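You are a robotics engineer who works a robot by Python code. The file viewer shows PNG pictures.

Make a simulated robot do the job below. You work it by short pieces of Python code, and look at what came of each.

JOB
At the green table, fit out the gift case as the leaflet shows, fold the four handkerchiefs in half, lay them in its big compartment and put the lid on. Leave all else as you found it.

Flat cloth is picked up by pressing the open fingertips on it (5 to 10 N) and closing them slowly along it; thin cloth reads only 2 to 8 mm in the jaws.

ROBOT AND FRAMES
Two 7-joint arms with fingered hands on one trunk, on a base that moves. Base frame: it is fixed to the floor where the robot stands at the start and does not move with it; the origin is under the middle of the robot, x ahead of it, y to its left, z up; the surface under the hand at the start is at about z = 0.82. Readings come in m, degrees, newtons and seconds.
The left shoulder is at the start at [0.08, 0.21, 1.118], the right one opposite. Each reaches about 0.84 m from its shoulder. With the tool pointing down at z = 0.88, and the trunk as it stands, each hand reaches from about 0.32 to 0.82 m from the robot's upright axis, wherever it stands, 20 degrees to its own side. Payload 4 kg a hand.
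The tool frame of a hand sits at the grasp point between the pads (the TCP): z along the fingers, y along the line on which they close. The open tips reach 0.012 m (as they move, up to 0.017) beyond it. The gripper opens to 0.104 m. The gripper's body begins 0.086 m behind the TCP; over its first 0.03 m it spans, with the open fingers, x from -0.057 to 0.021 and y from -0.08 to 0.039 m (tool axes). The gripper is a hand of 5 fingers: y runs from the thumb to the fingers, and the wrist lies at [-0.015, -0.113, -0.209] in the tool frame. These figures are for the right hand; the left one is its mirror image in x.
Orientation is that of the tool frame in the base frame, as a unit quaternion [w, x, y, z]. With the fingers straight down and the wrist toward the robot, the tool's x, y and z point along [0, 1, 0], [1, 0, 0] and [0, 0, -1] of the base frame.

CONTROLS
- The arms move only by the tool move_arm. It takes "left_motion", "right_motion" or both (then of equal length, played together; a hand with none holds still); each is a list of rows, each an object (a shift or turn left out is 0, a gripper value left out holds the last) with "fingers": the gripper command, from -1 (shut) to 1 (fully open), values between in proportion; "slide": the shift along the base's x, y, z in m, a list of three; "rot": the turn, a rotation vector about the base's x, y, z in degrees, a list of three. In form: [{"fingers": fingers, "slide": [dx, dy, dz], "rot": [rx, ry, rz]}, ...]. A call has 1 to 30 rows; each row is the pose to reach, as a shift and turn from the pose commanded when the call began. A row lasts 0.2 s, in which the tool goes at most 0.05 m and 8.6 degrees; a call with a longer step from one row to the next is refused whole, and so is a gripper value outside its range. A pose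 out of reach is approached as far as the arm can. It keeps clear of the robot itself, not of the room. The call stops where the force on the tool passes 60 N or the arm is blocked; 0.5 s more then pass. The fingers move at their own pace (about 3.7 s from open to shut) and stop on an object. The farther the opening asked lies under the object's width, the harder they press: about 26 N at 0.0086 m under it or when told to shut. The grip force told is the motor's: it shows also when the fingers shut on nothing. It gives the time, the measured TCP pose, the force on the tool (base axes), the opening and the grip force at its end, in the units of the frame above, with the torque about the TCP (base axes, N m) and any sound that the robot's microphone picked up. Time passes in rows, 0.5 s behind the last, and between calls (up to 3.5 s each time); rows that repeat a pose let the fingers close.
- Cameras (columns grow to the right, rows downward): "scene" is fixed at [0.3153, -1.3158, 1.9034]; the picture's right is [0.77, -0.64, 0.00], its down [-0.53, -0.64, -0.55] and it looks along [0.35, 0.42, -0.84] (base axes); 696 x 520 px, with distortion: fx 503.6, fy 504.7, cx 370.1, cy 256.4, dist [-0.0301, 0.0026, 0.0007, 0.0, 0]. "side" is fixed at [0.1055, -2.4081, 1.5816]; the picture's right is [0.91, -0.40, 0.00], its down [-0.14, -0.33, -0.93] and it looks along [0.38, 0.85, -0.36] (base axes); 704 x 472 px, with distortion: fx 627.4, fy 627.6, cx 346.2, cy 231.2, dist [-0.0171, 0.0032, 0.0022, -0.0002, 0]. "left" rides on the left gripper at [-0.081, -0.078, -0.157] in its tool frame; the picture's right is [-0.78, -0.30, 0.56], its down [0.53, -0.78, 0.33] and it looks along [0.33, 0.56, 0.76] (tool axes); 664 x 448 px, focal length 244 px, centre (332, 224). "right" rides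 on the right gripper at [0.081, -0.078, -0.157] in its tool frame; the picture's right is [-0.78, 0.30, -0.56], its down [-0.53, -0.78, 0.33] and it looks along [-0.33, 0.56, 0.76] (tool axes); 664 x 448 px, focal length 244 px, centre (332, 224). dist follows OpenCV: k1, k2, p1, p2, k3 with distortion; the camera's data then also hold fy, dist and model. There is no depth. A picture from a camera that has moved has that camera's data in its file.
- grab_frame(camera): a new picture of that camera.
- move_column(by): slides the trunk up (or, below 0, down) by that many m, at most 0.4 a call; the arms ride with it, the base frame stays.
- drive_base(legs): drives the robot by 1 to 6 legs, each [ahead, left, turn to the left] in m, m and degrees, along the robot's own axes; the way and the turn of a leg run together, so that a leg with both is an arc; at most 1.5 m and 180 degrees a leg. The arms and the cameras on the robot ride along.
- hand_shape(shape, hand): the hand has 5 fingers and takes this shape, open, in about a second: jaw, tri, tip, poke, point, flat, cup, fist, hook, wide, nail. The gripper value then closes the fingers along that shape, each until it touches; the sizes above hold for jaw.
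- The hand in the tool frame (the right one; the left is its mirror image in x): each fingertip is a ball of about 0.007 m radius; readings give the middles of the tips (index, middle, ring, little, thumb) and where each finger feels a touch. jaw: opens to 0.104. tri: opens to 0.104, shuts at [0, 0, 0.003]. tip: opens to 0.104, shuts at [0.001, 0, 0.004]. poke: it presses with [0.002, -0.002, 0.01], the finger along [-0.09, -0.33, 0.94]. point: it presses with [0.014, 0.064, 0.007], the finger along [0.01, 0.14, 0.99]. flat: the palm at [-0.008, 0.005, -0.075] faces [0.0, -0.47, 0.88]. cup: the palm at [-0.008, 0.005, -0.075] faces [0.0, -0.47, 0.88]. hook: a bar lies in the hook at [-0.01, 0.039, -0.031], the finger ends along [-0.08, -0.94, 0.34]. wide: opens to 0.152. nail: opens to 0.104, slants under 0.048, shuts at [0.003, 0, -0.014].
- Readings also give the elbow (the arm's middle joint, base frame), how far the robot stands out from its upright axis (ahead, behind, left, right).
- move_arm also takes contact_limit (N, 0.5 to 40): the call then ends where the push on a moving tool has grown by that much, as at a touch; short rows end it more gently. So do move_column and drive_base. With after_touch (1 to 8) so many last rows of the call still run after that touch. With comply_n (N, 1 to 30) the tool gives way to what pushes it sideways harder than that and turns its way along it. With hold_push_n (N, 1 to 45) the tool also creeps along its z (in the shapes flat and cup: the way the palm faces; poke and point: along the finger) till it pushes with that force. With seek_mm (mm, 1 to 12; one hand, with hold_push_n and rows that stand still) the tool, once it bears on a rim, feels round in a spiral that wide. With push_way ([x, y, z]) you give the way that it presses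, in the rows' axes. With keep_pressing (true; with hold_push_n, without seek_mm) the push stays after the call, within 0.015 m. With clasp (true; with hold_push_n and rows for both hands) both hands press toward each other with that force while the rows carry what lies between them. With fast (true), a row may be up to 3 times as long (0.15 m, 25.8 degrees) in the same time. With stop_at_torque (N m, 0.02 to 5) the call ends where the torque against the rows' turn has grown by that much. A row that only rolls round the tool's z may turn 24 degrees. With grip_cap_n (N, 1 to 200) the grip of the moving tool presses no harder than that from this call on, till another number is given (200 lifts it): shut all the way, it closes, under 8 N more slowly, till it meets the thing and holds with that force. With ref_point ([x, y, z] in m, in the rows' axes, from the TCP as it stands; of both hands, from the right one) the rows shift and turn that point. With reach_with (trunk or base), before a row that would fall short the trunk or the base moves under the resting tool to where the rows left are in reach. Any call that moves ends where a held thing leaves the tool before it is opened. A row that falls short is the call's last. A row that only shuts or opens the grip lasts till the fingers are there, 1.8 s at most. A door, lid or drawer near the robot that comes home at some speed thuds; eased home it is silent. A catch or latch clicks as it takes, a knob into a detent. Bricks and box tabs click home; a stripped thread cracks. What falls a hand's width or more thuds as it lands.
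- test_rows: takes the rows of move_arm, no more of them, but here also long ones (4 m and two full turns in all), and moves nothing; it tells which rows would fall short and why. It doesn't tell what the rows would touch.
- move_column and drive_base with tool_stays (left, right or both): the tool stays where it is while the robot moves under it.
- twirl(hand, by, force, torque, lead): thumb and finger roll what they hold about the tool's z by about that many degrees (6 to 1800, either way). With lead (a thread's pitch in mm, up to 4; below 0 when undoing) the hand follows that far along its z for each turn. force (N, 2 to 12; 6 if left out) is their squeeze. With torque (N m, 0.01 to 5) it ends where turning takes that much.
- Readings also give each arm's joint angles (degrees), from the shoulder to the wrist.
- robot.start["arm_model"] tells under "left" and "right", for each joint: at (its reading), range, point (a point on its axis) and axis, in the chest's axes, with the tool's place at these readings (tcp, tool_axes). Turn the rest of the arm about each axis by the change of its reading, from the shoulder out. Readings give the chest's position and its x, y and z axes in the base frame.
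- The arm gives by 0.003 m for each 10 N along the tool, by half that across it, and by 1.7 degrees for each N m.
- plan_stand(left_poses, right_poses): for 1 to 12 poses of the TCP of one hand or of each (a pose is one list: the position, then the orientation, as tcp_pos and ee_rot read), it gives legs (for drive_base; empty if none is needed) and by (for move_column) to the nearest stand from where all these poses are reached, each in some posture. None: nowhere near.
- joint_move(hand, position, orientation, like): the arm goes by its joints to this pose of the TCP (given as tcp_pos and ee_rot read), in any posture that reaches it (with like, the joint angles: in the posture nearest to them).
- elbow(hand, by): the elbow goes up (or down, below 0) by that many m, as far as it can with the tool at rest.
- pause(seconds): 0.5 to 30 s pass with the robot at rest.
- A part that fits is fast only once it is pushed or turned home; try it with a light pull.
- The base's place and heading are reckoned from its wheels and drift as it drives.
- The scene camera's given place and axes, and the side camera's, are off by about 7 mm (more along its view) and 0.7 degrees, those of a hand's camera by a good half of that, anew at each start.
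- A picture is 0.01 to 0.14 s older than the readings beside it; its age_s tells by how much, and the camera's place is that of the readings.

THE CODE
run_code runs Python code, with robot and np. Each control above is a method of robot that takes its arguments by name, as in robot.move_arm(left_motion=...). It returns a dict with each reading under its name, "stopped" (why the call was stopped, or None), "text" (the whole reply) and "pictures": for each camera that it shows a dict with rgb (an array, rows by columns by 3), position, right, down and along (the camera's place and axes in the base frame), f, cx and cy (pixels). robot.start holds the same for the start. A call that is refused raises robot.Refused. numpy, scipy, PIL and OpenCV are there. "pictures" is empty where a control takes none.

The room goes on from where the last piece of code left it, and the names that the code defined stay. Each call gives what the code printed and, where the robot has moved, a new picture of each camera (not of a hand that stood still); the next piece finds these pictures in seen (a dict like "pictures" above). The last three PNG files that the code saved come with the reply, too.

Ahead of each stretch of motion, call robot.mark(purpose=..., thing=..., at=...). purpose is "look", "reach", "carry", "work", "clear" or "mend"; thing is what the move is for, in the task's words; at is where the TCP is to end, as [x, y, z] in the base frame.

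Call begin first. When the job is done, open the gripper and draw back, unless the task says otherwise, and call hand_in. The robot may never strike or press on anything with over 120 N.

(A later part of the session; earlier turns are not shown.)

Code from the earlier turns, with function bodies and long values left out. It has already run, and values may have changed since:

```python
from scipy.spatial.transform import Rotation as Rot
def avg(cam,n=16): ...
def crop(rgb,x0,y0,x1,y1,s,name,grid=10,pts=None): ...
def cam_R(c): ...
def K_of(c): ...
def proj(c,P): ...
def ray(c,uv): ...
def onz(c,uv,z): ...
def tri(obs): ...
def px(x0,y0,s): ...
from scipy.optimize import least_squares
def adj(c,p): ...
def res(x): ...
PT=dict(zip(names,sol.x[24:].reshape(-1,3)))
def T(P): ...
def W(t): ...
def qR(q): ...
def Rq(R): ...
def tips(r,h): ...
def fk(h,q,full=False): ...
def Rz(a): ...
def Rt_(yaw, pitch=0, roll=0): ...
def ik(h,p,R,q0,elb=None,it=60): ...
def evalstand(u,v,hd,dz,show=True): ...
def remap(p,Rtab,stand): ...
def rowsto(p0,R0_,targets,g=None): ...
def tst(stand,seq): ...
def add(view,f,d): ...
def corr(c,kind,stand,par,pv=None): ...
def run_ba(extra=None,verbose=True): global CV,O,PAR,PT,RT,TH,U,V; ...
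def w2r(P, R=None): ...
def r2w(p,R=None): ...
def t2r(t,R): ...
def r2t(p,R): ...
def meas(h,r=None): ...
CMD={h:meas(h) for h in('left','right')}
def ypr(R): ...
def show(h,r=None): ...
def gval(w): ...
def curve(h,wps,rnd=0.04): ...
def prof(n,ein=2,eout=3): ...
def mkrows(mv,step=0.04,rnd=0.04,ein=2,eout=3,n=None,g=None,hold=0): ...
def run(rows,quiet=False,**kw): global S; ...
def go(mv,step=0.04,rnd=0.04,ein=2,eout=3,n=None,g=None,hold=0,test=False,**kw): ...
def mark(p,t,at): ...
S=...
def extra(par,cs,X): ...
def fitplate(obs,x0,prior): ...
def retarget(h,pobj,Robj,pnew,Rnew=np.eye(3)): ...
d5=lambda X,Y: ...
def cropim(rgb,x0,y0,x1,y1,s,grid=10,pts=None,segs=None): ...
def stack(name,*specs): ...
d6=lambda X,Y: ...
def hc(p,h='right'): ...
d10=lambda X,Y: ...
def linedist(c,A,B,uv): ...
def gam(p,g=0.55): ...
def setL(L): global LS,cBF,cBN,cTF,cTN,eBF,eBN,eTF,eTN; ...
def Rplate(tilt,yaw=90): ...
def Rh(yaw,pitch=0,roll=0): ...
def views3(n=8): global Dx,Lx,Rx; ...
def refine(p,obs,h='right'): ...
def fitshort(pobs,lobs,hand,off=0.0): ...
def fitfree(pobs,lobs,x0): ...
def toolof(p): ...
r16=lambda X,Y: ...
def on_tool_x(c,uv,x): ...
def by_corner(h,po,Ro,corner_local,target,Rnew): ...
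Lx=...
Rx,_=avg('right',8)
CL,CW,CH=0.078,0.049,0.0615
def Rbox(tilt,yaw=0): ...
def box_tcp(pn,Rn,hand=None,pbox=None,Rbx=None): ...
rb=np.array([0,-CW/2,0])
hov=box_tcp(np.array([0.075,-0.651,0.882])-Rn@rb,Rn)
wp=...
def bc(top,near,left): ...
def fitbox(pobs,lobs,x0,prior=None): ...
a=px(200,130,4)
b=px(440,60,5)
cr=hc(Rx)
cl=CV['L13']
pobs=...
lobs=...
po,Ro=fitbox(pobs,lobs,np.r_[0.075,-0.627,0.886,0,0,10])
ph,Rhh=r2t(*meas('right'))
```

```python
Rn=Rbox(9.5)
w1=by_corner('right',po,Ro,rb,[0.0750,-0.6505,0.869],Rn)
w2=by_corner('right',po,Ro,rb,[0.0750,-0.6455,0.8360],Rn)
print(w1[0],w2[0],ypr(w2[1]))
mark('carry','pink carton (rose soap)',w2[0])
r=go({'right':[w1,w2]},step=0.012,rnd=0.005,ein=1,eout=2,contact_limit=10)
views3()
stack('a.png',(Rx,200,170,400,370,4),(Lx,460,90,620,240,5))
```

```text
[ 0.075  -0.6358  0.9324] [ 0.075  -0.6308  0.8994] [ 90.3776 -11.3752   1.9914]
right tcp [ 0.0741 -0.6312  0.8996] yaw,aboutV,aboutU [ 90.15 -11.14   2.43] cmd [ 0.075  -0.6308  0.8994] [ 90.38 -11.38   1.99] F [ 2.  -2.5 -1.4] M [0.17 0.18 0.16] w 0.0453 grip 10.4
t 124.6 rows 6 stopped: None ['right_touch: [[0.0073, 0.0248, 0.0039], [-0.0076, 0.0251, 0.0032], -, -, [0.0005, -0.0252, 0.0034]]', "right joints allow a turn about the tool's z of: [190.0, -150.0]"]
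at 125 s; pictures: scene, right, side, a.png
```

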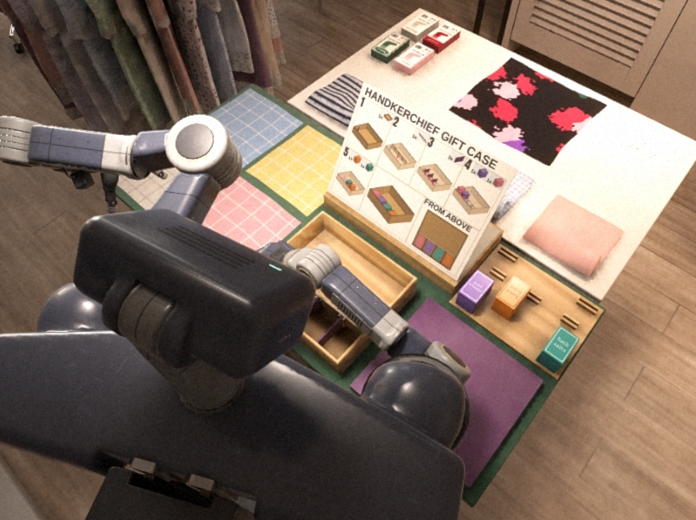

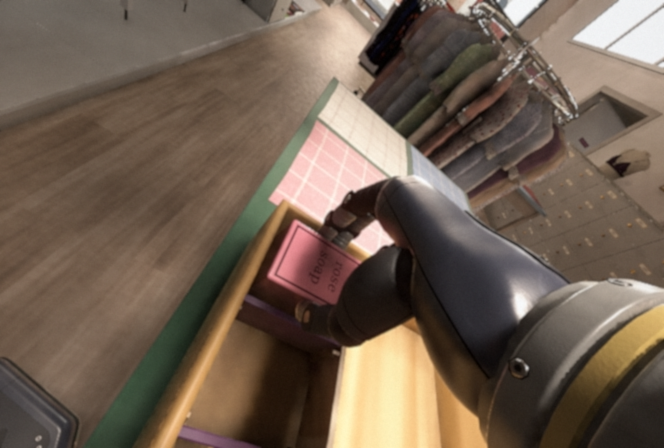

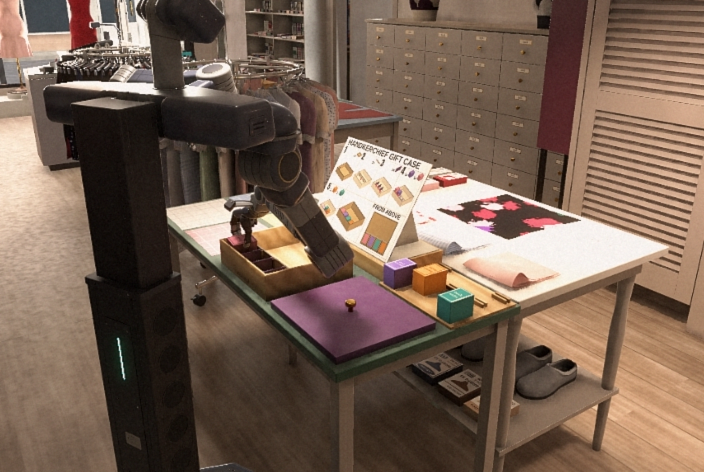

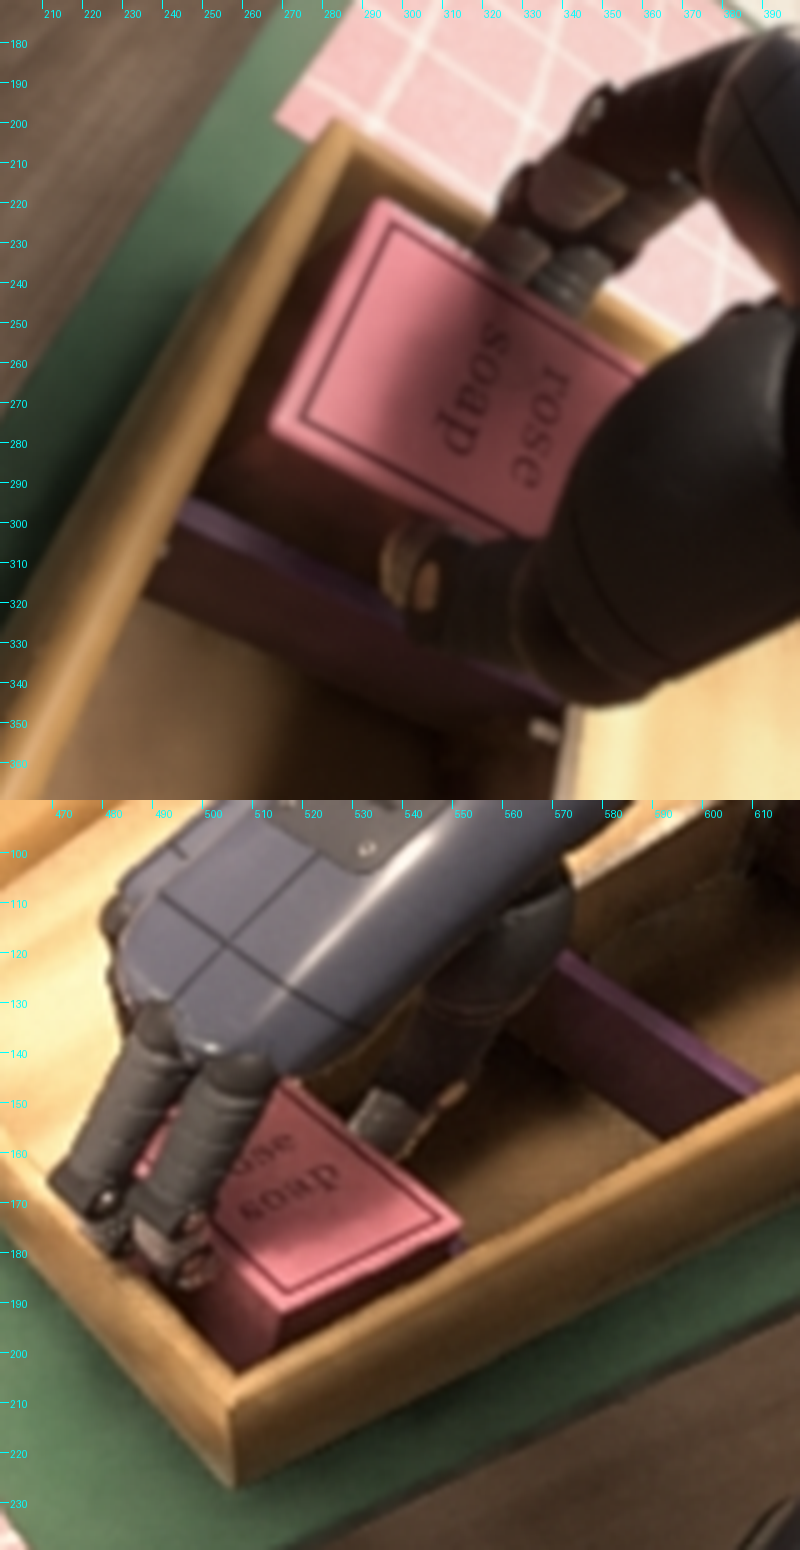

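```python
pc,Rc=r2t(*CMD['right'])
Rv=Rh(90,-3,-5)
wp=[(pc+[0,-0.004,0.045],Rc),([0.15,-0.76,0.975],Rh(90,-6,0)),([0.32,-0.99,0.96],Rv),([0.340,-1.004,0.925],Rv)]
go({'right':wp},test=True)
print(robot.test_rows(**mkrows({'right':[([0.075,-0.66,0.95],Rc),([0.051,-0.70,0.95],Rv),([0.051,-0.70,0.886],Rv)]}))['text'].split('\n')[0])
mark('clear','pink carton (rose soap)',wp[0][0])
run({'right_motion':[{'fingers':gval(0.055)}]})
mark('reach','violet carton (dried lavender)',wp[-1][0])
r=go({'right':wp},ein=2,eout=3)
print(S['right_elbow'],S['right_joint angles'])
views3()
crop(Rx,230,100,470,330,5,'a.png',grid=20); crop(Lx,460,50,660,240,5,'b.png',grid=20)
```

```text
16 ['every row is in reach', 'right fingertips at the last pose, as now bent (base frame): [[0.819, -1.017, 0.921], [0.834, -1.014, 0.923], [0.852, -1.05, 0.991], [0.863, -1.05, 0.997], [0.836, -1.075, 0.92]]']
every row is in reach
right tcp [ 0.0746 -0.6313  0.8993] yaw,aboutV,aboutU [ 90.15 -11.14   2.43] cmd [ 0.075  -0.6308  0.8994] [ 90.38 -11.38   1.99] F [ 2.4  0.4 -0.7] M [0.05 0.2  0.28] w 0.0549 grip 0.1
t 125.9 rows 1 stopped: None ["right joints allow a turn about the tool's z of: [190.0, -150.0]"]
right tcp [ 0.3391 -1.0044  0.9252] yaw,aboutV,aboutU [89.65 -2.76 -4.47] cmd [ 0.34  -1.004  0.925] [90. -3. -5.] F [-0.2 -1.6  0.1] M [ 0.28 -0.15  0.06] w 0.055 grip 0.1
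t 130.1 rows 16 stopped: None ["right joints allow a turn about the tool's z of: [150.0, -130.0]"]
[0.612, -1.328, 1.028] [64.9, 41.7, -57.1, 84.7, 70.2, -85.8, -64.6]
at 130 s; pictures: scene, right, side, a.png, b.png
```

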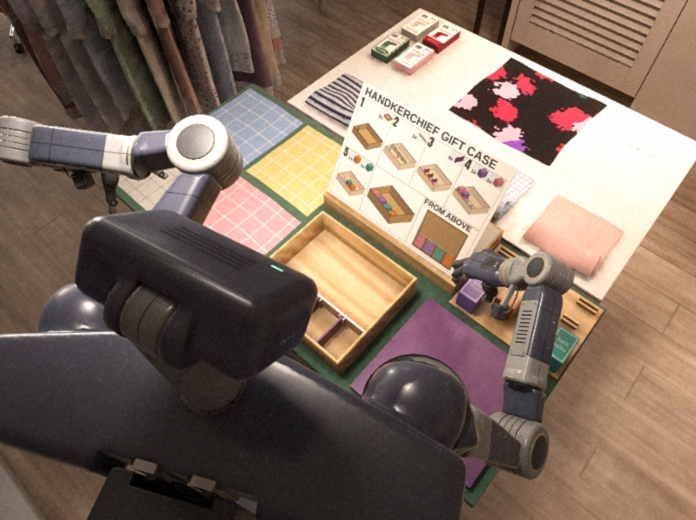

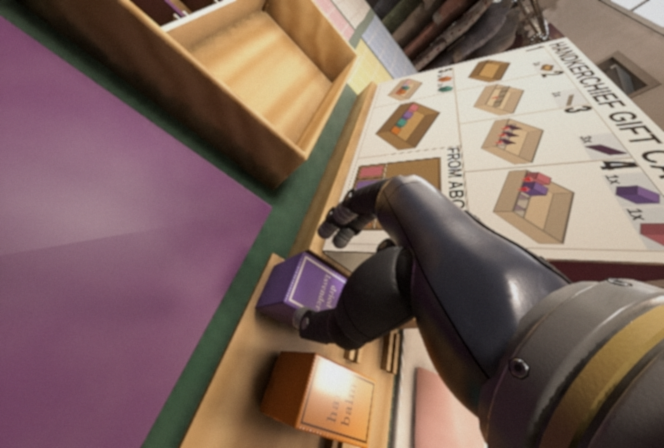

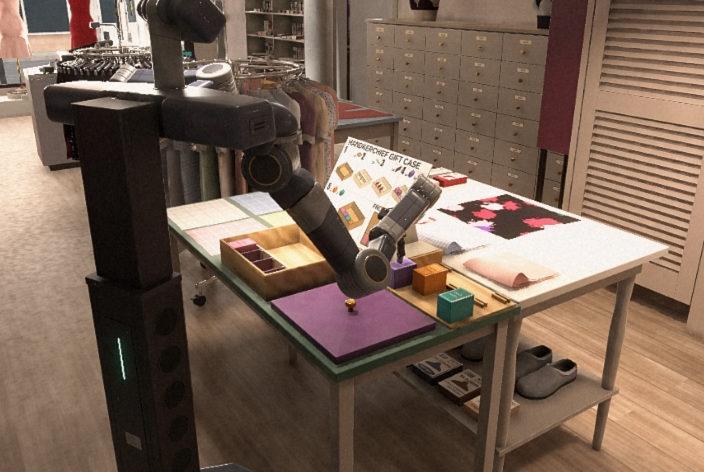

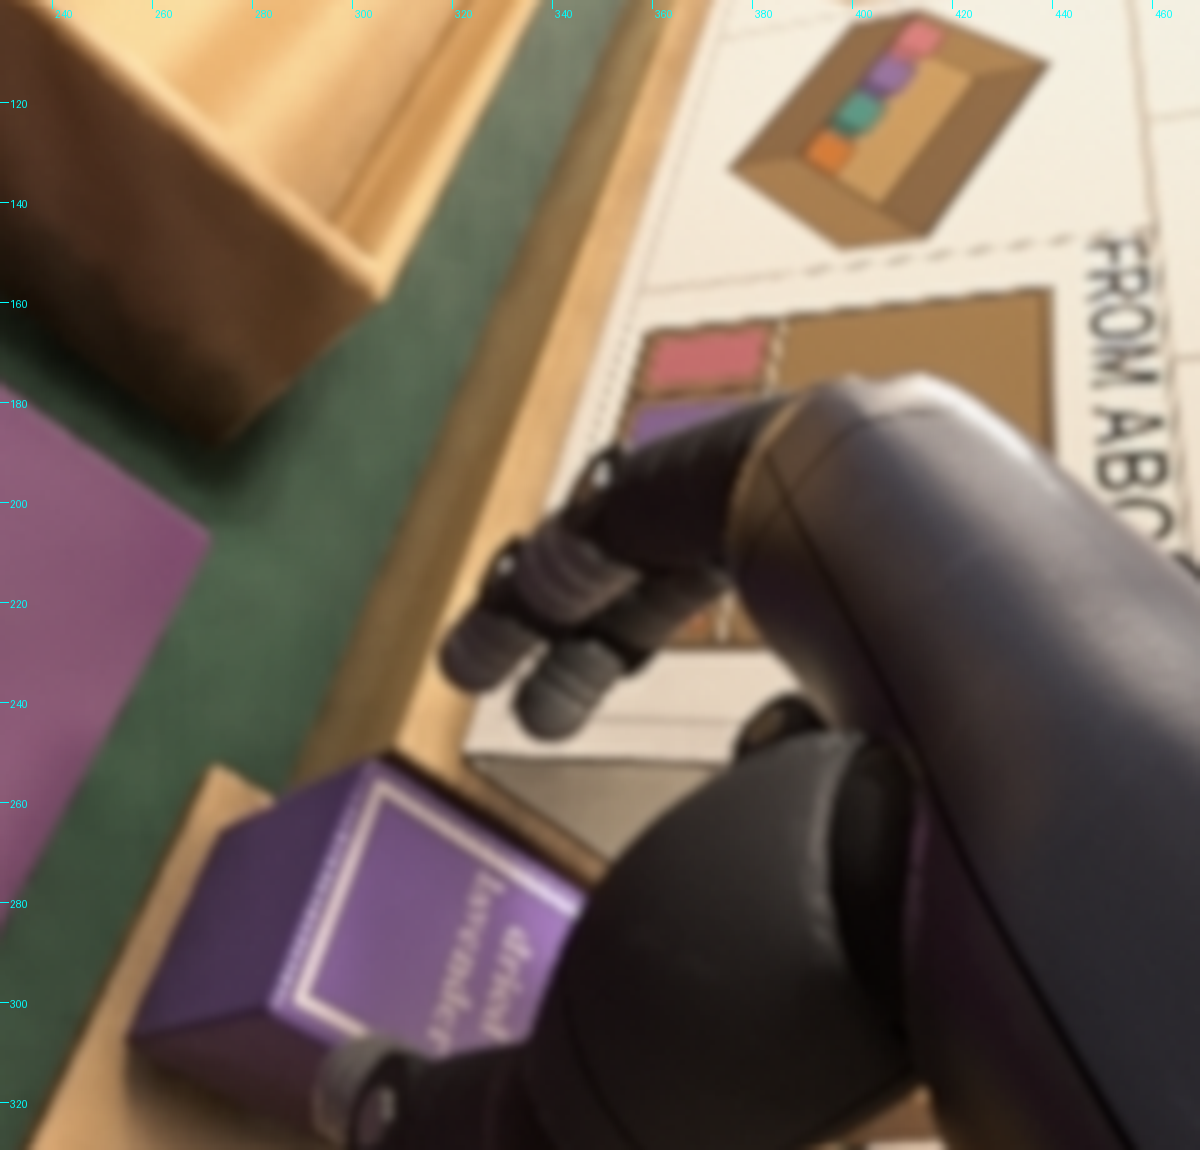

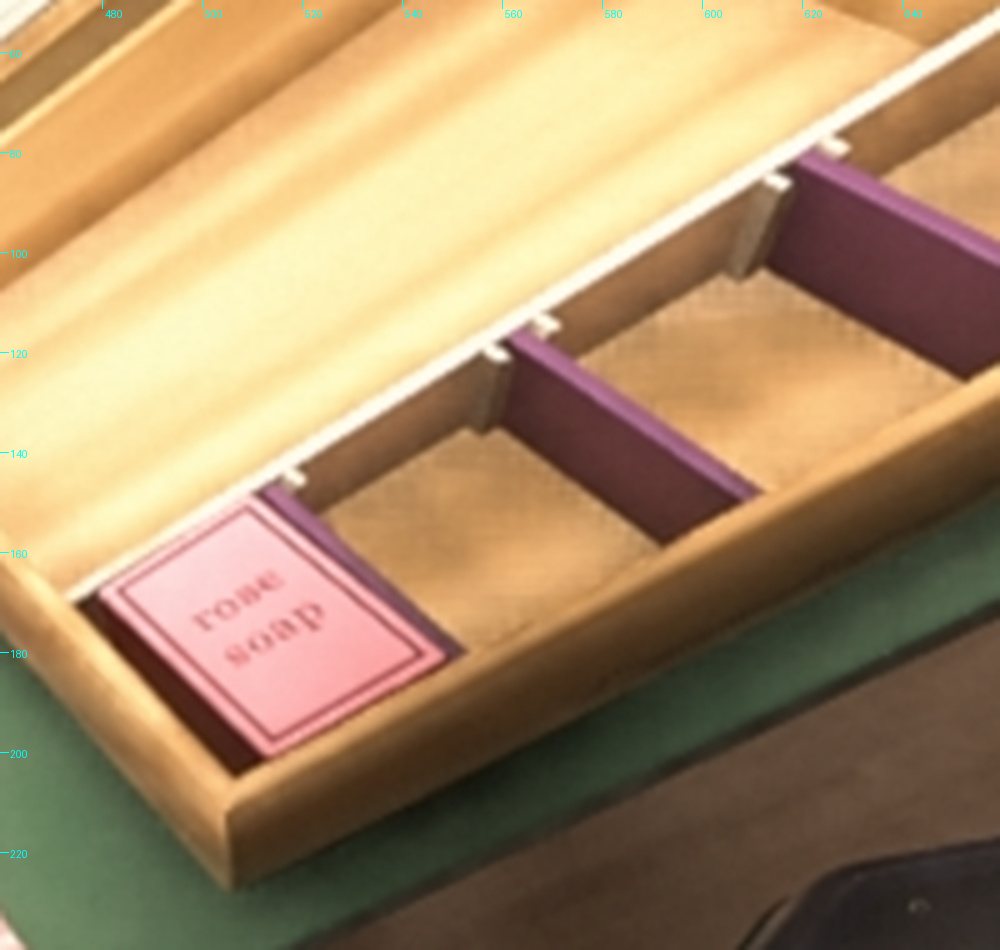

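```python
b=px(460,50,5); a=px(230,100,5); cr=hc(Rx)
for uv in [(268,757),(100,593),(250,493),(445,655)]: print('pink',T(onz(cl,b(*uv),0.8895)))
print('case_fr',proj(cr,PT['case_fr'])[0],a(385,298),'lid_fl',proj(cr,PT['lid_fl'])[0],a(210,541))
for n,uv,z in [('v_nl',(378,760),.8875),('v_nr',(272,1008),.8875),('v_left edge',(585,893),.8875),('bnl',(220,830),.826),('bnr',(128,1040),.826),('leaf',(465,753),.877),('stand',(395,752),.866)]: print(n,T(onz(cr,a(*uv),z)))
c1=np.array([0.3741,-1.1515,0.9396])+Rh(89.85,-5.86,5.64)@[0.081,-0.078,-0.157]; d1=np.array([0.3605,-0.9596,0.877])-c1; d1/=np.linalg.norm(d1)
c2=T(cr['position']); d2=T(onz(cr,a(465,753),.877))-c2; d2/=np.linalg.norm(d2)
A=np.eye(3)-np.outer(d1,d1); B=np.eye(3)-np.outer(d2,d2); Pl=np.linalg.solve(A+B,A@c1+B@c2); print('leaf corner',Pl,np.linalg.norm(A@(Pl-c1)))
# clearance of the finger model to the board
def board_d(P):
    o=np.array([0.3606,-0.9570,0.877]); e=np.array([0.1524,0,0.2584]); e/=np.linalg.norm(e); nrm=np.array([-e[2],0,e[0]])
    q=P-o; s=np.clip(q@e,0,0.3); w=max(0,q[1]); 
    return np.linalg.norm(q-s*e-[0,w,0])
def fing(op):
    d=(op-0.045)/2
    return [(np.array([0.009,0.030+d,0.004]),np.array([0.009,0.036+.85*d,-0.0106]),np.array([0.010,0.042+.6*d,-0.036])),(np.array([-0.009,0.030+d,0.004]),np.array([-0.009,0.0435+.9*d,-0.0095]),np.array([-0.009,0.052+.6*d,-0.036]))]
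def clear(p,R,op):
    m=1
    for t_,d_,p_ in fing(op):
        for A_,B_,r_ in((t_,d_,0.0077),(d_,p_,0.009)):
            for s in np.linspace(0,1,8): m=min(m,board_d(np.array(p)+R@(A_+(B_-A_)*s))-r_)
    return m
for roll in(0,-5,-10,-15):
    for pitch in(-3,-7):
        print(roll,pitch,[round(clear([u,-1.0023,0.882],Rh(90,pitch,roll),0.055)*1000,1) for u in(0.348,0.351,0.354,0.357,0.360)])
```

```text
pink [ 0.0325 -0.6022  0.8895]
pink [ 0.1073 -0.6     0.8895]
pink [ 0.1096 -0.6493  0.8895]
pink [ 0.0339 -0.6512  0.8895]
case_fr [307.1625 159.0232] (306.5, 159.1) lid_fl [272.2089 206.5692] (271.5, 207.7)
v_nl [ 0.3371 -0.9768  0.8875]
v_nr [ 0.3354 -1.0263  0.8875]
v_left edge [ 0.3918 -0.9761  0.8875]
bnl [ 0.3366 -0.9772  0.826 ]
bnr [ 0.3374 -1.0249  0.826 ]
leaf [ 0.3604 -0.9576  0.877 ]
stand [ 0.3504 -0.9601  0.866 ]
leaf corner [ 0.3613 -0.9564  0.8748] 0.0003179620844244508
0 -3 [np.float64(1.4), np.float64(-0.9), np.float64(-3.0), np.float64(-5.3), np.float64(-7.6)]
0 -7 [np.float64(2.8), np.float64(0.6), np.float64(-1.5), np.float64(-3.7), np.float64(-5.9)]
-5 -3 [np.float64(1.8), np.float64(-0.2), np.float64(-2.5), np.float64(-4.6), np.float64(-6.5)]
-5 -7 [np.float64(3.2), np.float64(1.1), np.float64(-0.9), np.float64(-2.9), np.float64(-5.0)]
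-10 -3 [np.float64(2.4), np.float64(0.2), np.float64(-1.8), np.float64(-3.8), np.float64(-5.9)]
-10 -7 [np.float64(3.6), np.float64(1.7), np.float64(-0.3), np.float64(-2.3), np.float64(-4.3)]
-15 -3 [np.float64(2.8), np.float64(0.8), np.float64(-1.1), np.float64(-3.2), np.float64(-5.2)]
-15 -7 [np.float64(4.1), np.float64(2.2), np.float64(0.2), np.float64(-1.7), np.float64(-3.5)]
at 130 s; pictures: none, as the robot has not moved
```

```python
Rg=Rh(89.8,-6,-5); pg=np.array([0.3508,-1.0020,0.8805])
print(clear(pg,Rg,0.055))
mark('reach','violet carton (dried lavender)',pg)
r=go({'right':[([0.349,-1.0020,0.897],Rg),(pg,Rg)]},step=0.015,rnd=0.008,ein=1,eout=2,contact_limit=10)
if not r['stopped']:
    r=run({'right_motion':[{'fingers':gval(0.043)},{'fingers':-1}]},grip_cap_n=16)
    G=r2t(*meas('right'))
    mark('carry','violet carton (dried lavender)',pg+[-0.004,-0.003,0.02])
    r=go({'right':[(pg+[-0.004,-0.003,0.02],Rg)]},step=0.008,ein=2,eout=1)
Rx,_=avg('right',8); Dx,_=avg('side',6)
stack('a.png',(Rx,230,170,430,370,5),(Dx,360,230,450,300,10))
```

```text
4.711971077927309e-05
right tcp [ 0.3499 -1.0021  0.8809] yaw,aboutV,aboutU [89.68 -5.85 -4.6 ] cmd [ 0.3508 -1.002   0.8805] [89.8 -6.  -5. ] F [3.8 0.8 2.3] M [-0.49  0.56  0.18] w 0.055 grip 0.1
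t 132.3 rows 5 stopped: None ["right joints allow a turn about the tool's z of: [170.0, -120.0]"]
right tcp [ 0.3495 -1.0018  0.8801] yaw,aboutV,aboutU [89.68 -5.85 -4.6 ] cmd [ 0.3508 -1.002   0.8805] [89.8 -6.  -5. ] F [4.3 0.7 0.8] M [-0.38  0.62  0.18] w 0.0439 grip 15.8
t 133.6 rows 2 stopped: None ['right_touch: [[0.0078, 0.0241, 0.003], [-0.0083, 0.0245, 0.0032], -, -, [0.0003, -0.0245, 0.0034]]', "right joints allow a turn about the tool's z of: [170.0, -120.0]"]
right tcp [ 0.3459 -1.005   0.9005] yaw,aboutV,aboutU [89.68 -5.85 -4.6 ] cmd [ 0.3468 -1.005   0.9005] [89.8 -6.  -5. ] F [ 2.1  1.3 -0.1] M [-0.34  0.41 -0.05] w 0.0439 grip 15.9
t 135.1 rows 5 stopped: None ['right_touch: [[0.0077, 0.0246, 0.0028], [-0.0083, 0.0251, 0.0029], -, -, [0.0009, -0.0245, 0.0033]]', "right joints allow a turn about the tool's z of: [160.0, -130.0]"]
at 135 s; pictures: scene, right, side, a.png
```

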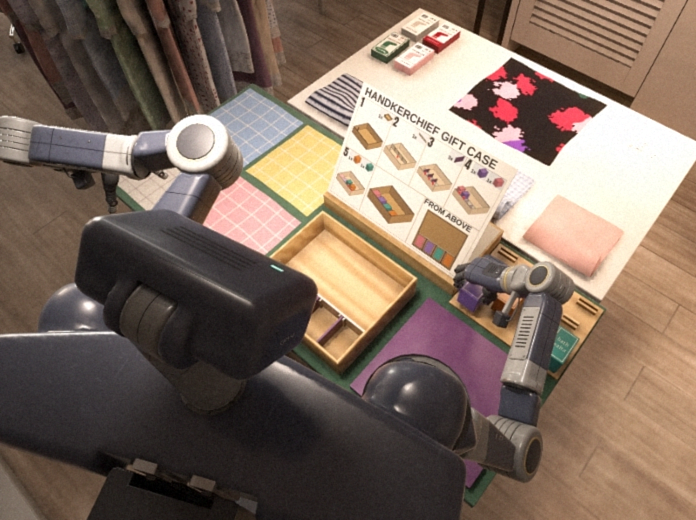

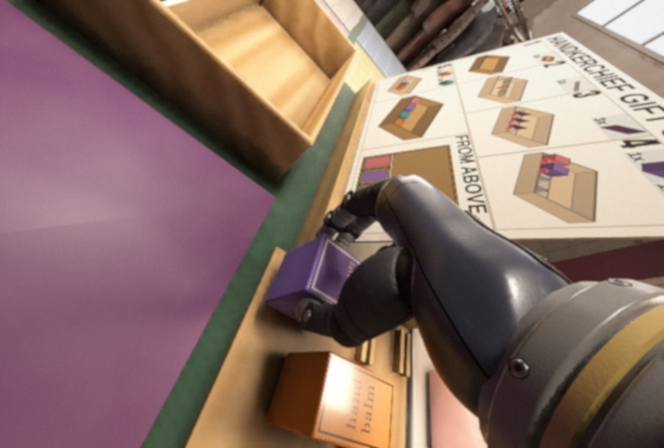

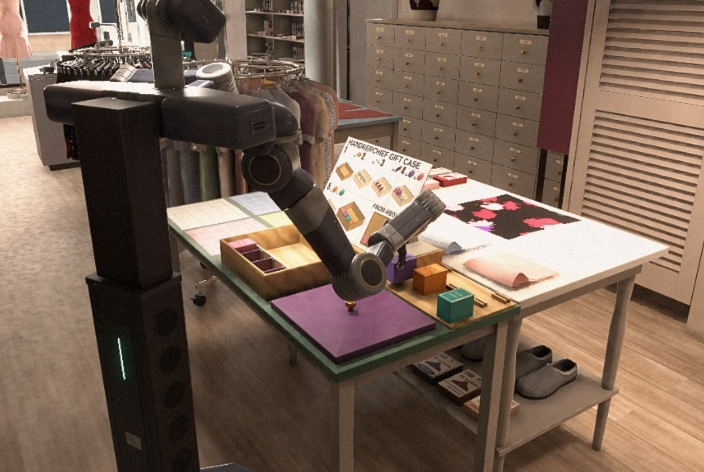

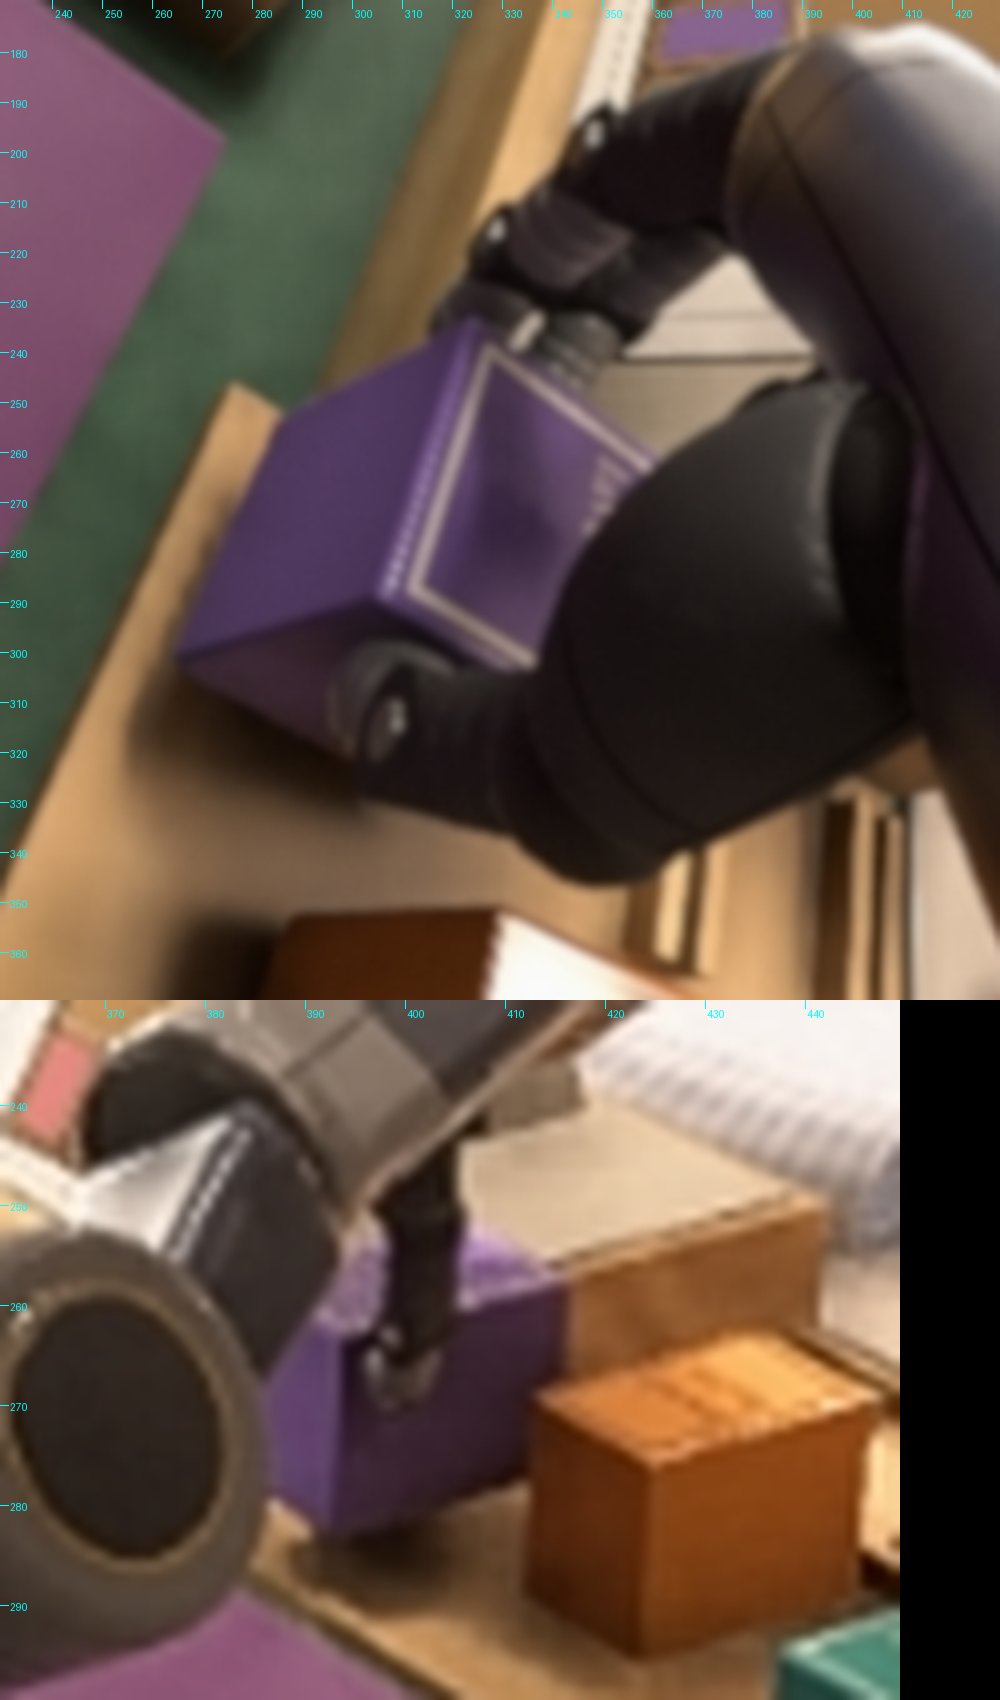

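```python
CMDg=G; pb=np.array([0.375,-1.0013,0.826]); Rb=Rbox(0,0.3)
hov=box_tcp([0.0755,-0.699,0.899],Rbox(0)); print(hov[0],ypr(hov[1]))
wp=[([0.325,-1.008,0.965],Rg),([0.22,-0.90,0.98],Rg),([hov[0][0]+0.008,hov[0][1]-0.01,0.975],hov[1]),hov]
go({'right':wp},test=True)
mark('carry','violet carton (dried lavender)',hov[0])
r=go({'right':wp},step=0.036,ein=3,eout=4)
print(S['right_elbow'],S['right_joint angles'])
views3()
crop(Rx,200,160,420,380,5,'a.png',grid=20); crop(Lx,480,30,664,220,5,'b.png',grid=20)
```

```text
[ 0.05   -0.6994  0.9531] [89.3763 -5.8536 -4.6038]
15 ['every row is in reach', 'right fingertips at the last pose, as now bent (base frame): [[0.483, -0.764, 0.951], [0.5, -0.762, 0.953], [0.517, -0.8, 1.018], [0.529, -0.8, 1.025], [0.5, -0.821, 0.947]]']
right tcp [ 0.0493 -0.6997  0.9526] yaw,aboutV,aboutU [89.05 -5.7  -3.87] cmd [ 0.05   -0.6994  0.9531] [89.38 -5.85 -4.6 ] F [1.1 1.9 1.3] M [-0.36  0.17  0.09] w 0.0437 grip 15.8
t 139.4 rows 17 stopped: None ['right_touch: [[0.0084, 0.024, 0.0035], [-0.0097, 0.0253, 0.0035], -, -, [-0.0003, -0.0248, 0.0029]]', "right joints allow a turn about the tool's z of: [80.0, -190.0]"]
[0.606, -1.172, 1.004] [11.5, 33.3, -70.0, 108.3, 24.9, -74.3, 7.5]
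at 139 s; pictures: scene, right, side, a.png, b.png
```

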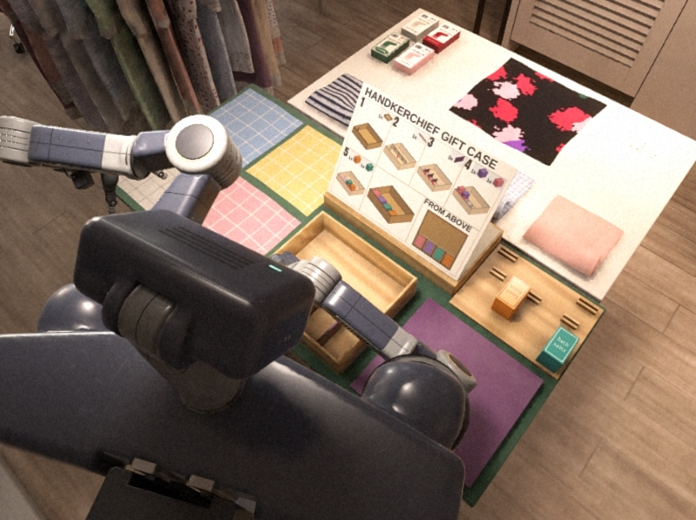

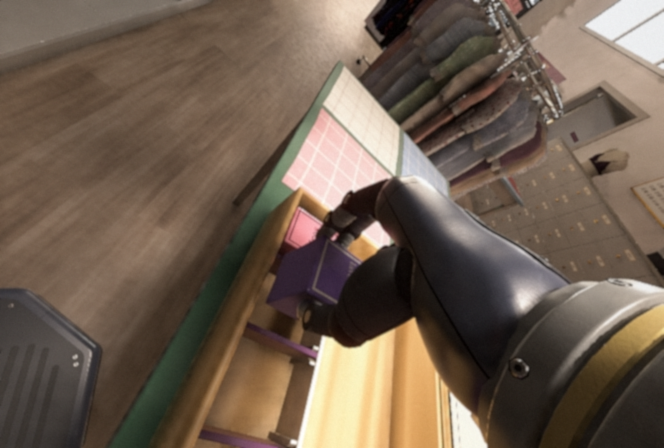

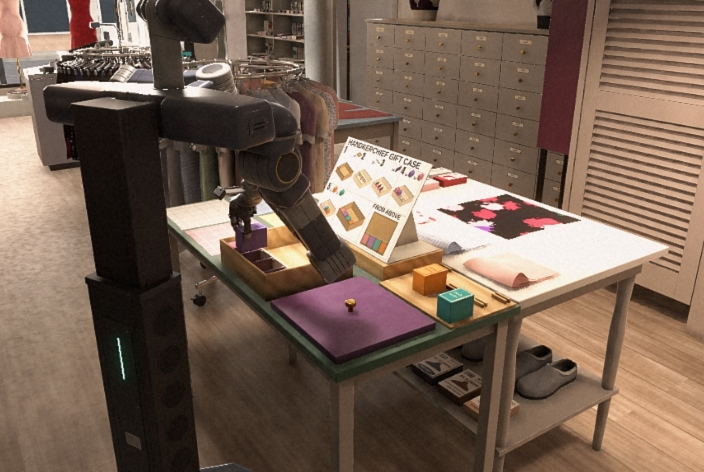

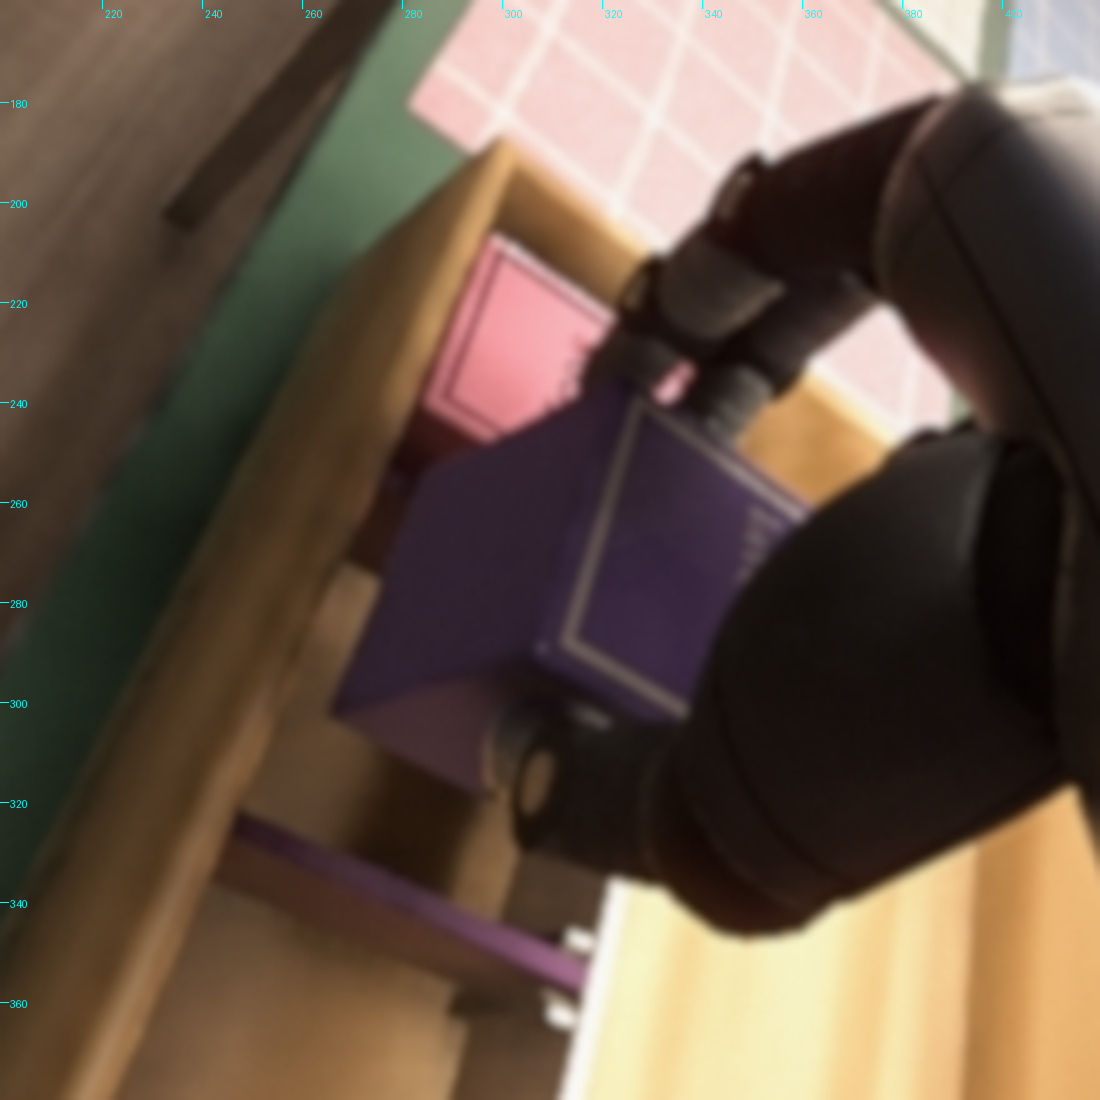

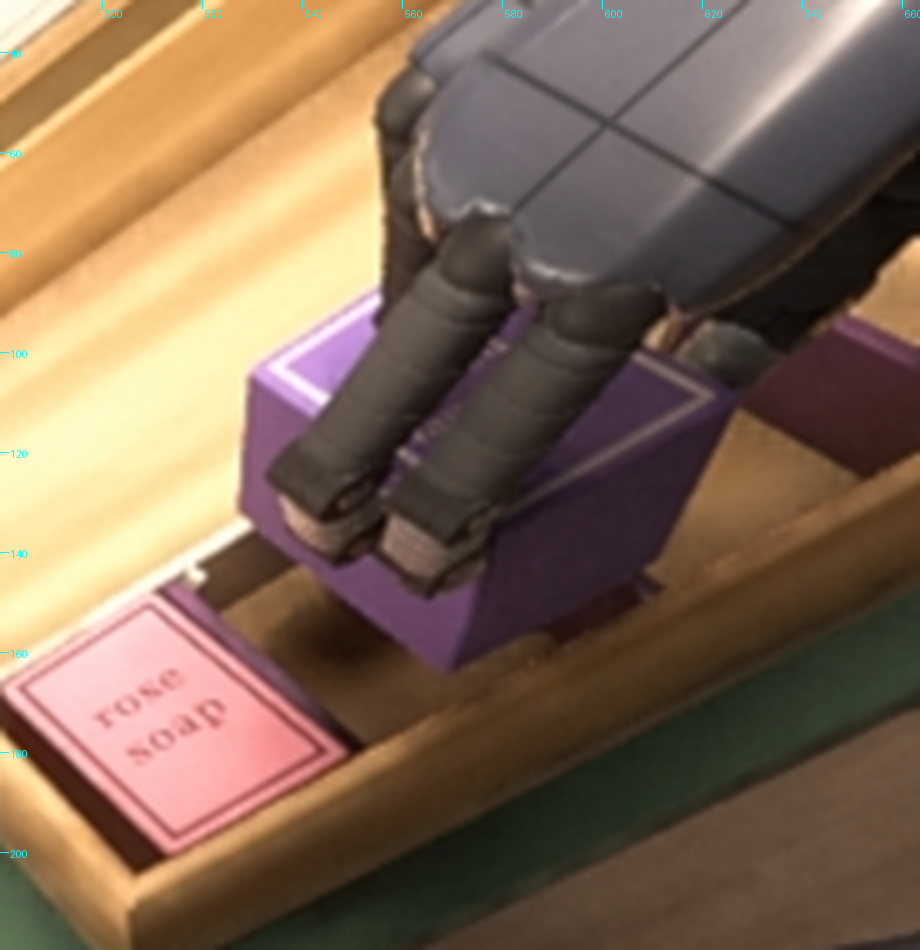

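```python
a=px(200,160,5); b=px(480,30,5); cr=hc(Rx)
print('case_nl R',proj(cr,PT['case_nl'])[0],a(503,135),' L',proj(cl,PT['case_nl'])[0],b(130,908))
print('div',T(onz(cr,a(245,828),0.869)),T(onz(cr,a(580,975),0.869)),T(onz(cr,a(578,941),0.869)))
pobs=[(cr,bc(0,1,0),a(330,713),.5),(cr,bc(0,1,1),a(425,478),.6),(cr,bc(1,1,0),a(530,655),.9),(cl,bc(1,0,1),b(248,370),.5),(cl,bc(1,1,0),b(740,395),.5),(cl,bc(0,1,1),b(450,674),.5),(cl,bc(0,0,1),b(238,515),.5),(cl,bc(0,1,0),b(655,562),.6)]
lobs=[(cr,bc(1,1,1),bc(1,0,1),a(805,505),.5),(cr,bc(0,1,0),bc(0,0,0),a(480,797),.5)]
po,Ro=fitbox(pobs,lobs,np.r_[0.075,-0.699,0.899,0,0,0])
print('elbow',T(r2w(np.array(S['right_elbow']))),'knob',T(PT['knob']))
```

```text
case_nl R [300.1127 185.6388] (300.1, 186.5)  L [505.2766 210.6947] (505.5, 211.1)
div [ 0.0413 -0.7357  0.869 ] [ 0.1191 -0.736   0.869 ] [ 0.1166 -0.7303  0.869 ]
fit [ 0.0739 -0.6998  0.8991 -0.9816  1.4326  0.3082] 
 sd [0.0003 0.0003 0.0003 0.3284 0.3937 0.3523] 
 res [-4.6  2.6 -0.3 -1.3  2.4 -0.4 -2.4 -1.9  1.8 -1.  -3.8  2.6 -2.6 -0.7  0.6  1.1  2.5 -2.5]
bnl [ 0.0354 -0.6746  0.9002]
bnr [ 0.0345 -0.7236  0.9   ]
bfl [ 0.1133 -0.6759  0.8983]
bfr [ 0.1125 -0.7249  0.898 ]
elbow [ 0.097  -1.0926  1.004 ] knob [ 0.1594 -1.0804  0.8644]
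at 139 s; pictures: none, as the robot has not moved
```

```python
w1=retarget('right',po,Ro,[0.0753,-0.6990,0.880],Rbox(0))
w2=retarget('right',po,Ro,[0.0753,-0.6990,0.8315],Rbox(0))
print(w1[0],w2[0],ypr(w2[1]))
mark('carry','violet carton (dried lavender)',w2[0])
r=go({'right':[w1,w2]},step=0.015,rnd=0.005,ein=1,eout=2,contact_limit=10)
print(T(r2w(np.array(S['right_elbow']))))
views3()
stack('a.png',(Rx,200,150,400,350,4),(Lx,480,70,640,220,5))
```

```text
[ 0.05   -0.6988  0.9333] [ 0.05   -0.6988  0.8848] [90.5044 -5.5346 -6.0411]
right tcp [ 0.0498 -0.6988  0.8842] yaw,aboutV,aboutU [90.16 -5.55 -5.29] cmd [ 0.05   -0.6988  0.8848] [90.5  -5.53 -6.04] F [ 1.8 -0.2  2. ] M [-0.44  0.33  0.1 ] w 0.0432 grip 16.2
t 142.6 rows 7 stopped: None ['right_touch: [[0.0082, 0.0243, 0.0026], [-0.0084, 0.0249, 0.0036], -, -, [0.0002, -0.0253, 0.0027]]', "right joints allow a turn about the tool's z of: [100.0, -190.0]"]
[ 0.0635 -1.1176  0.985 ]
at 143 s; pictures: scene, right, side, a.png
```

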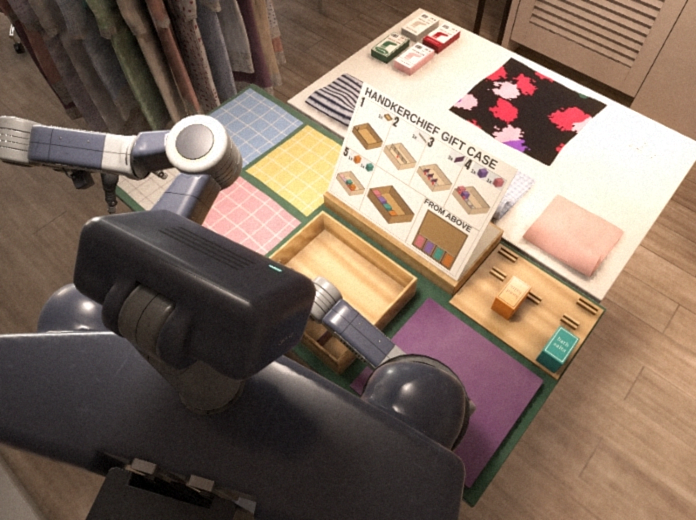

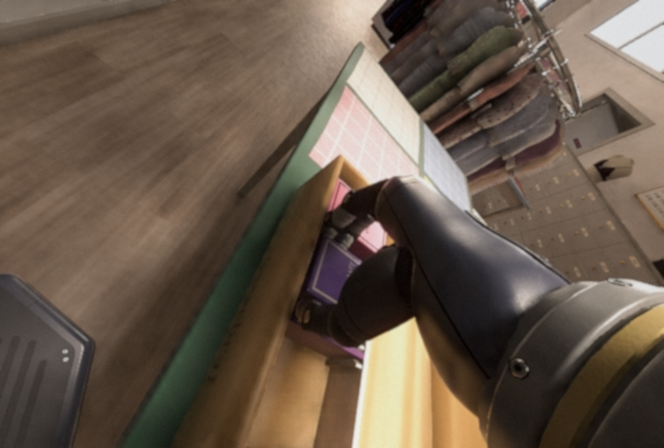

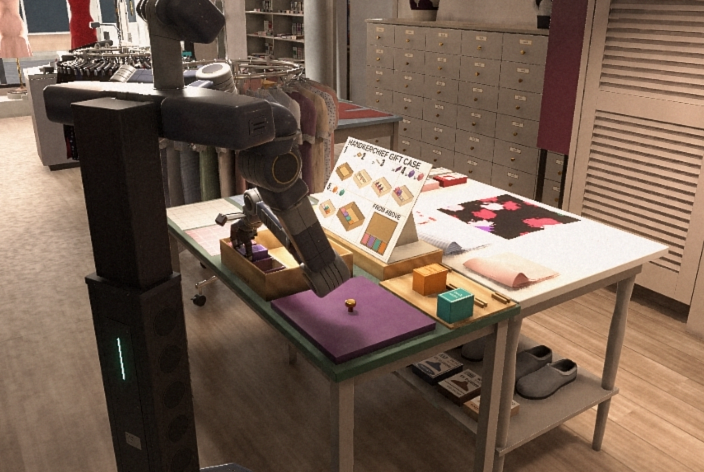

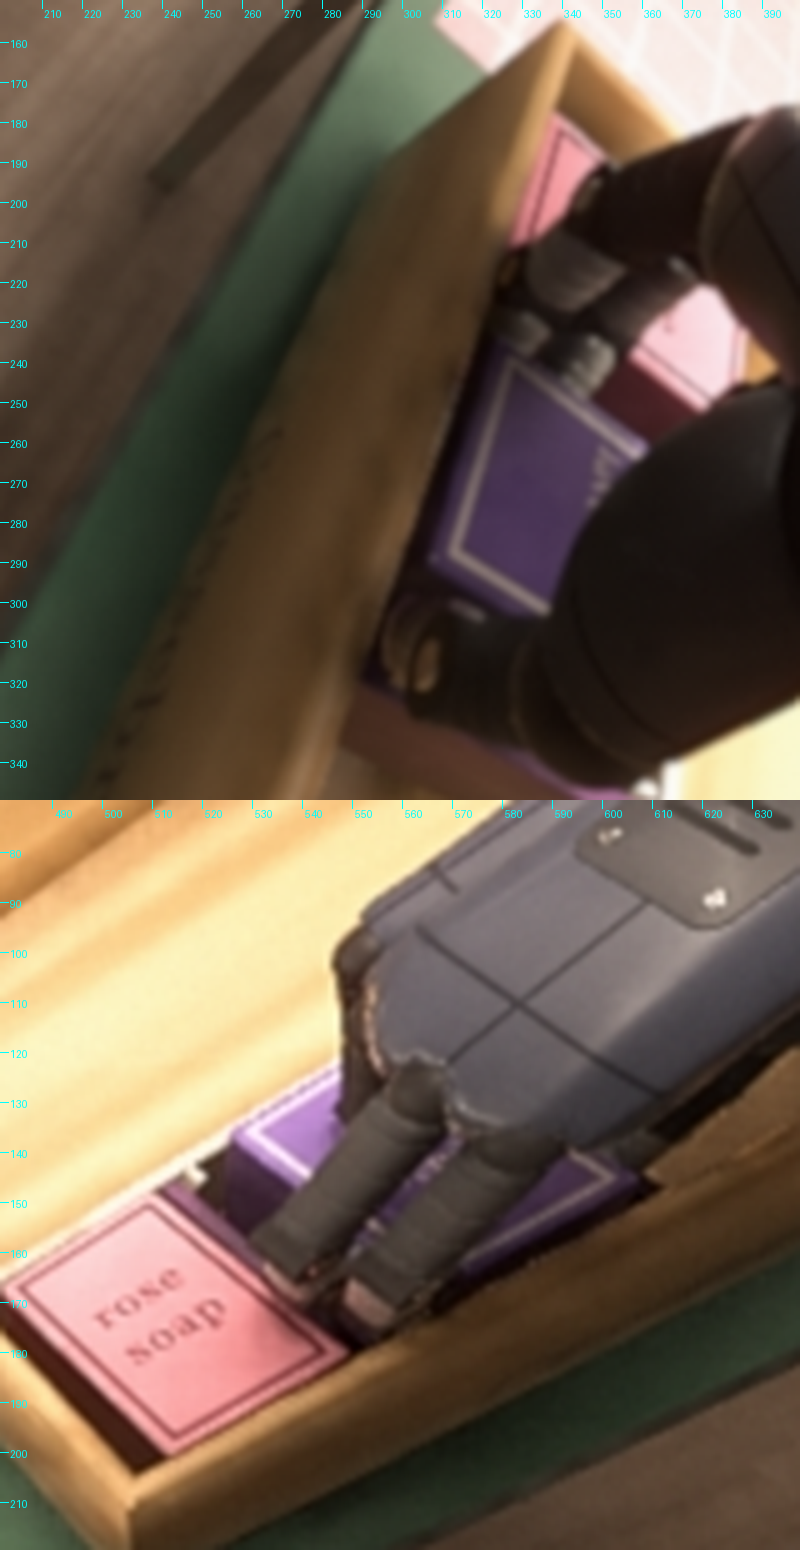

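```python
pc,Rc=r2t(*CMD['right'])
Rg=Rh(89.8,-1,2); pg=np.array([0.3740,-1.2237,0.8835])
wp=[(pc+[0.004,-0.003,0.05],Rc),([0.14,-0.85,0.975],Rh(90,-3,-1)),([0.36,-1.205,0.965],Rg),([0.374,-1.2237,0.925],Rg),(pg,Rg)]
t_=robot.test_rows(**mkrows({'right':wp},rnd=0.025,eout=4))['text'].split('\n')[0]; print(t_)
if t_.startswith('every'):
    mark('clear','violet carton (dried lavender)',wp[0][0])
    run({'right_motion':[{'fingers':gval(0.053),'slide':list(map(float,t2r(pc+[0,-0.001,0.0005],Rc)[0]-CMD['right'][0]))}],},quiet=True)
    run({'right_motion':[{'fingers':gval(0.053)}]}) if S['right_gripper_width']<0.051 else None
    mark('reach','teal carton (bath salts)',pg)
    r=go({'right':wp},rnd=0.025,ein=2,eout=4,g=(4,gval(0.064)))
    views3()
    stack('a.png',(Rx,200,170,420,380,4),(Lx,480,70,640,220,5))
```

```text
every row is in reach
t 143.2 rows 1 stopped: None ['right_touch: [[0.008, 0.0255, 0.0023], [-0.0089, 0.0262, 0.0041], -, -, [0.0019, -0.0299, 0.007]]', "right joints allow a turn about the tool's z of: [100.0, -190.0]"]
right tcp [ 0.0489 -0.7005  0.8855] yaw,aboutV,aboutU [90.16 -5.55 -5.29] cmd [ 0.05   -0.6998  0.8853] [90.5  -5.53 -6.04] F [ 0.1 -0.2  1. ] M [-0.06  0.13 -0.09] w 0.0528 grip 0.1
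t 143.7 rows 1 stopped: None ['right_touch: [-, -, -, -, [0.003, -0.0384, 0.012]]', "right joints allow a turn about the tool's z of: [100.0, -190.0]"]
right tcp [ 0.3736 -1.2236  0.8832] yaw,aboutV,aboutU [89.63 -1.    2.45] cmd [ 0.374  -1.2237  0.8835] [89.8 -1.   2. ] F [ 0.3 -0.7 -1.7] M [ 0.12  0.01 -0.05] w 0.0628 grip 0.0
t 149.0 rows 21 stopped: None ["right joints allow a turn about the tool's z of: [190.0, -70.0]"]
at 149 s; pictures: scene, right, side, a.png
```

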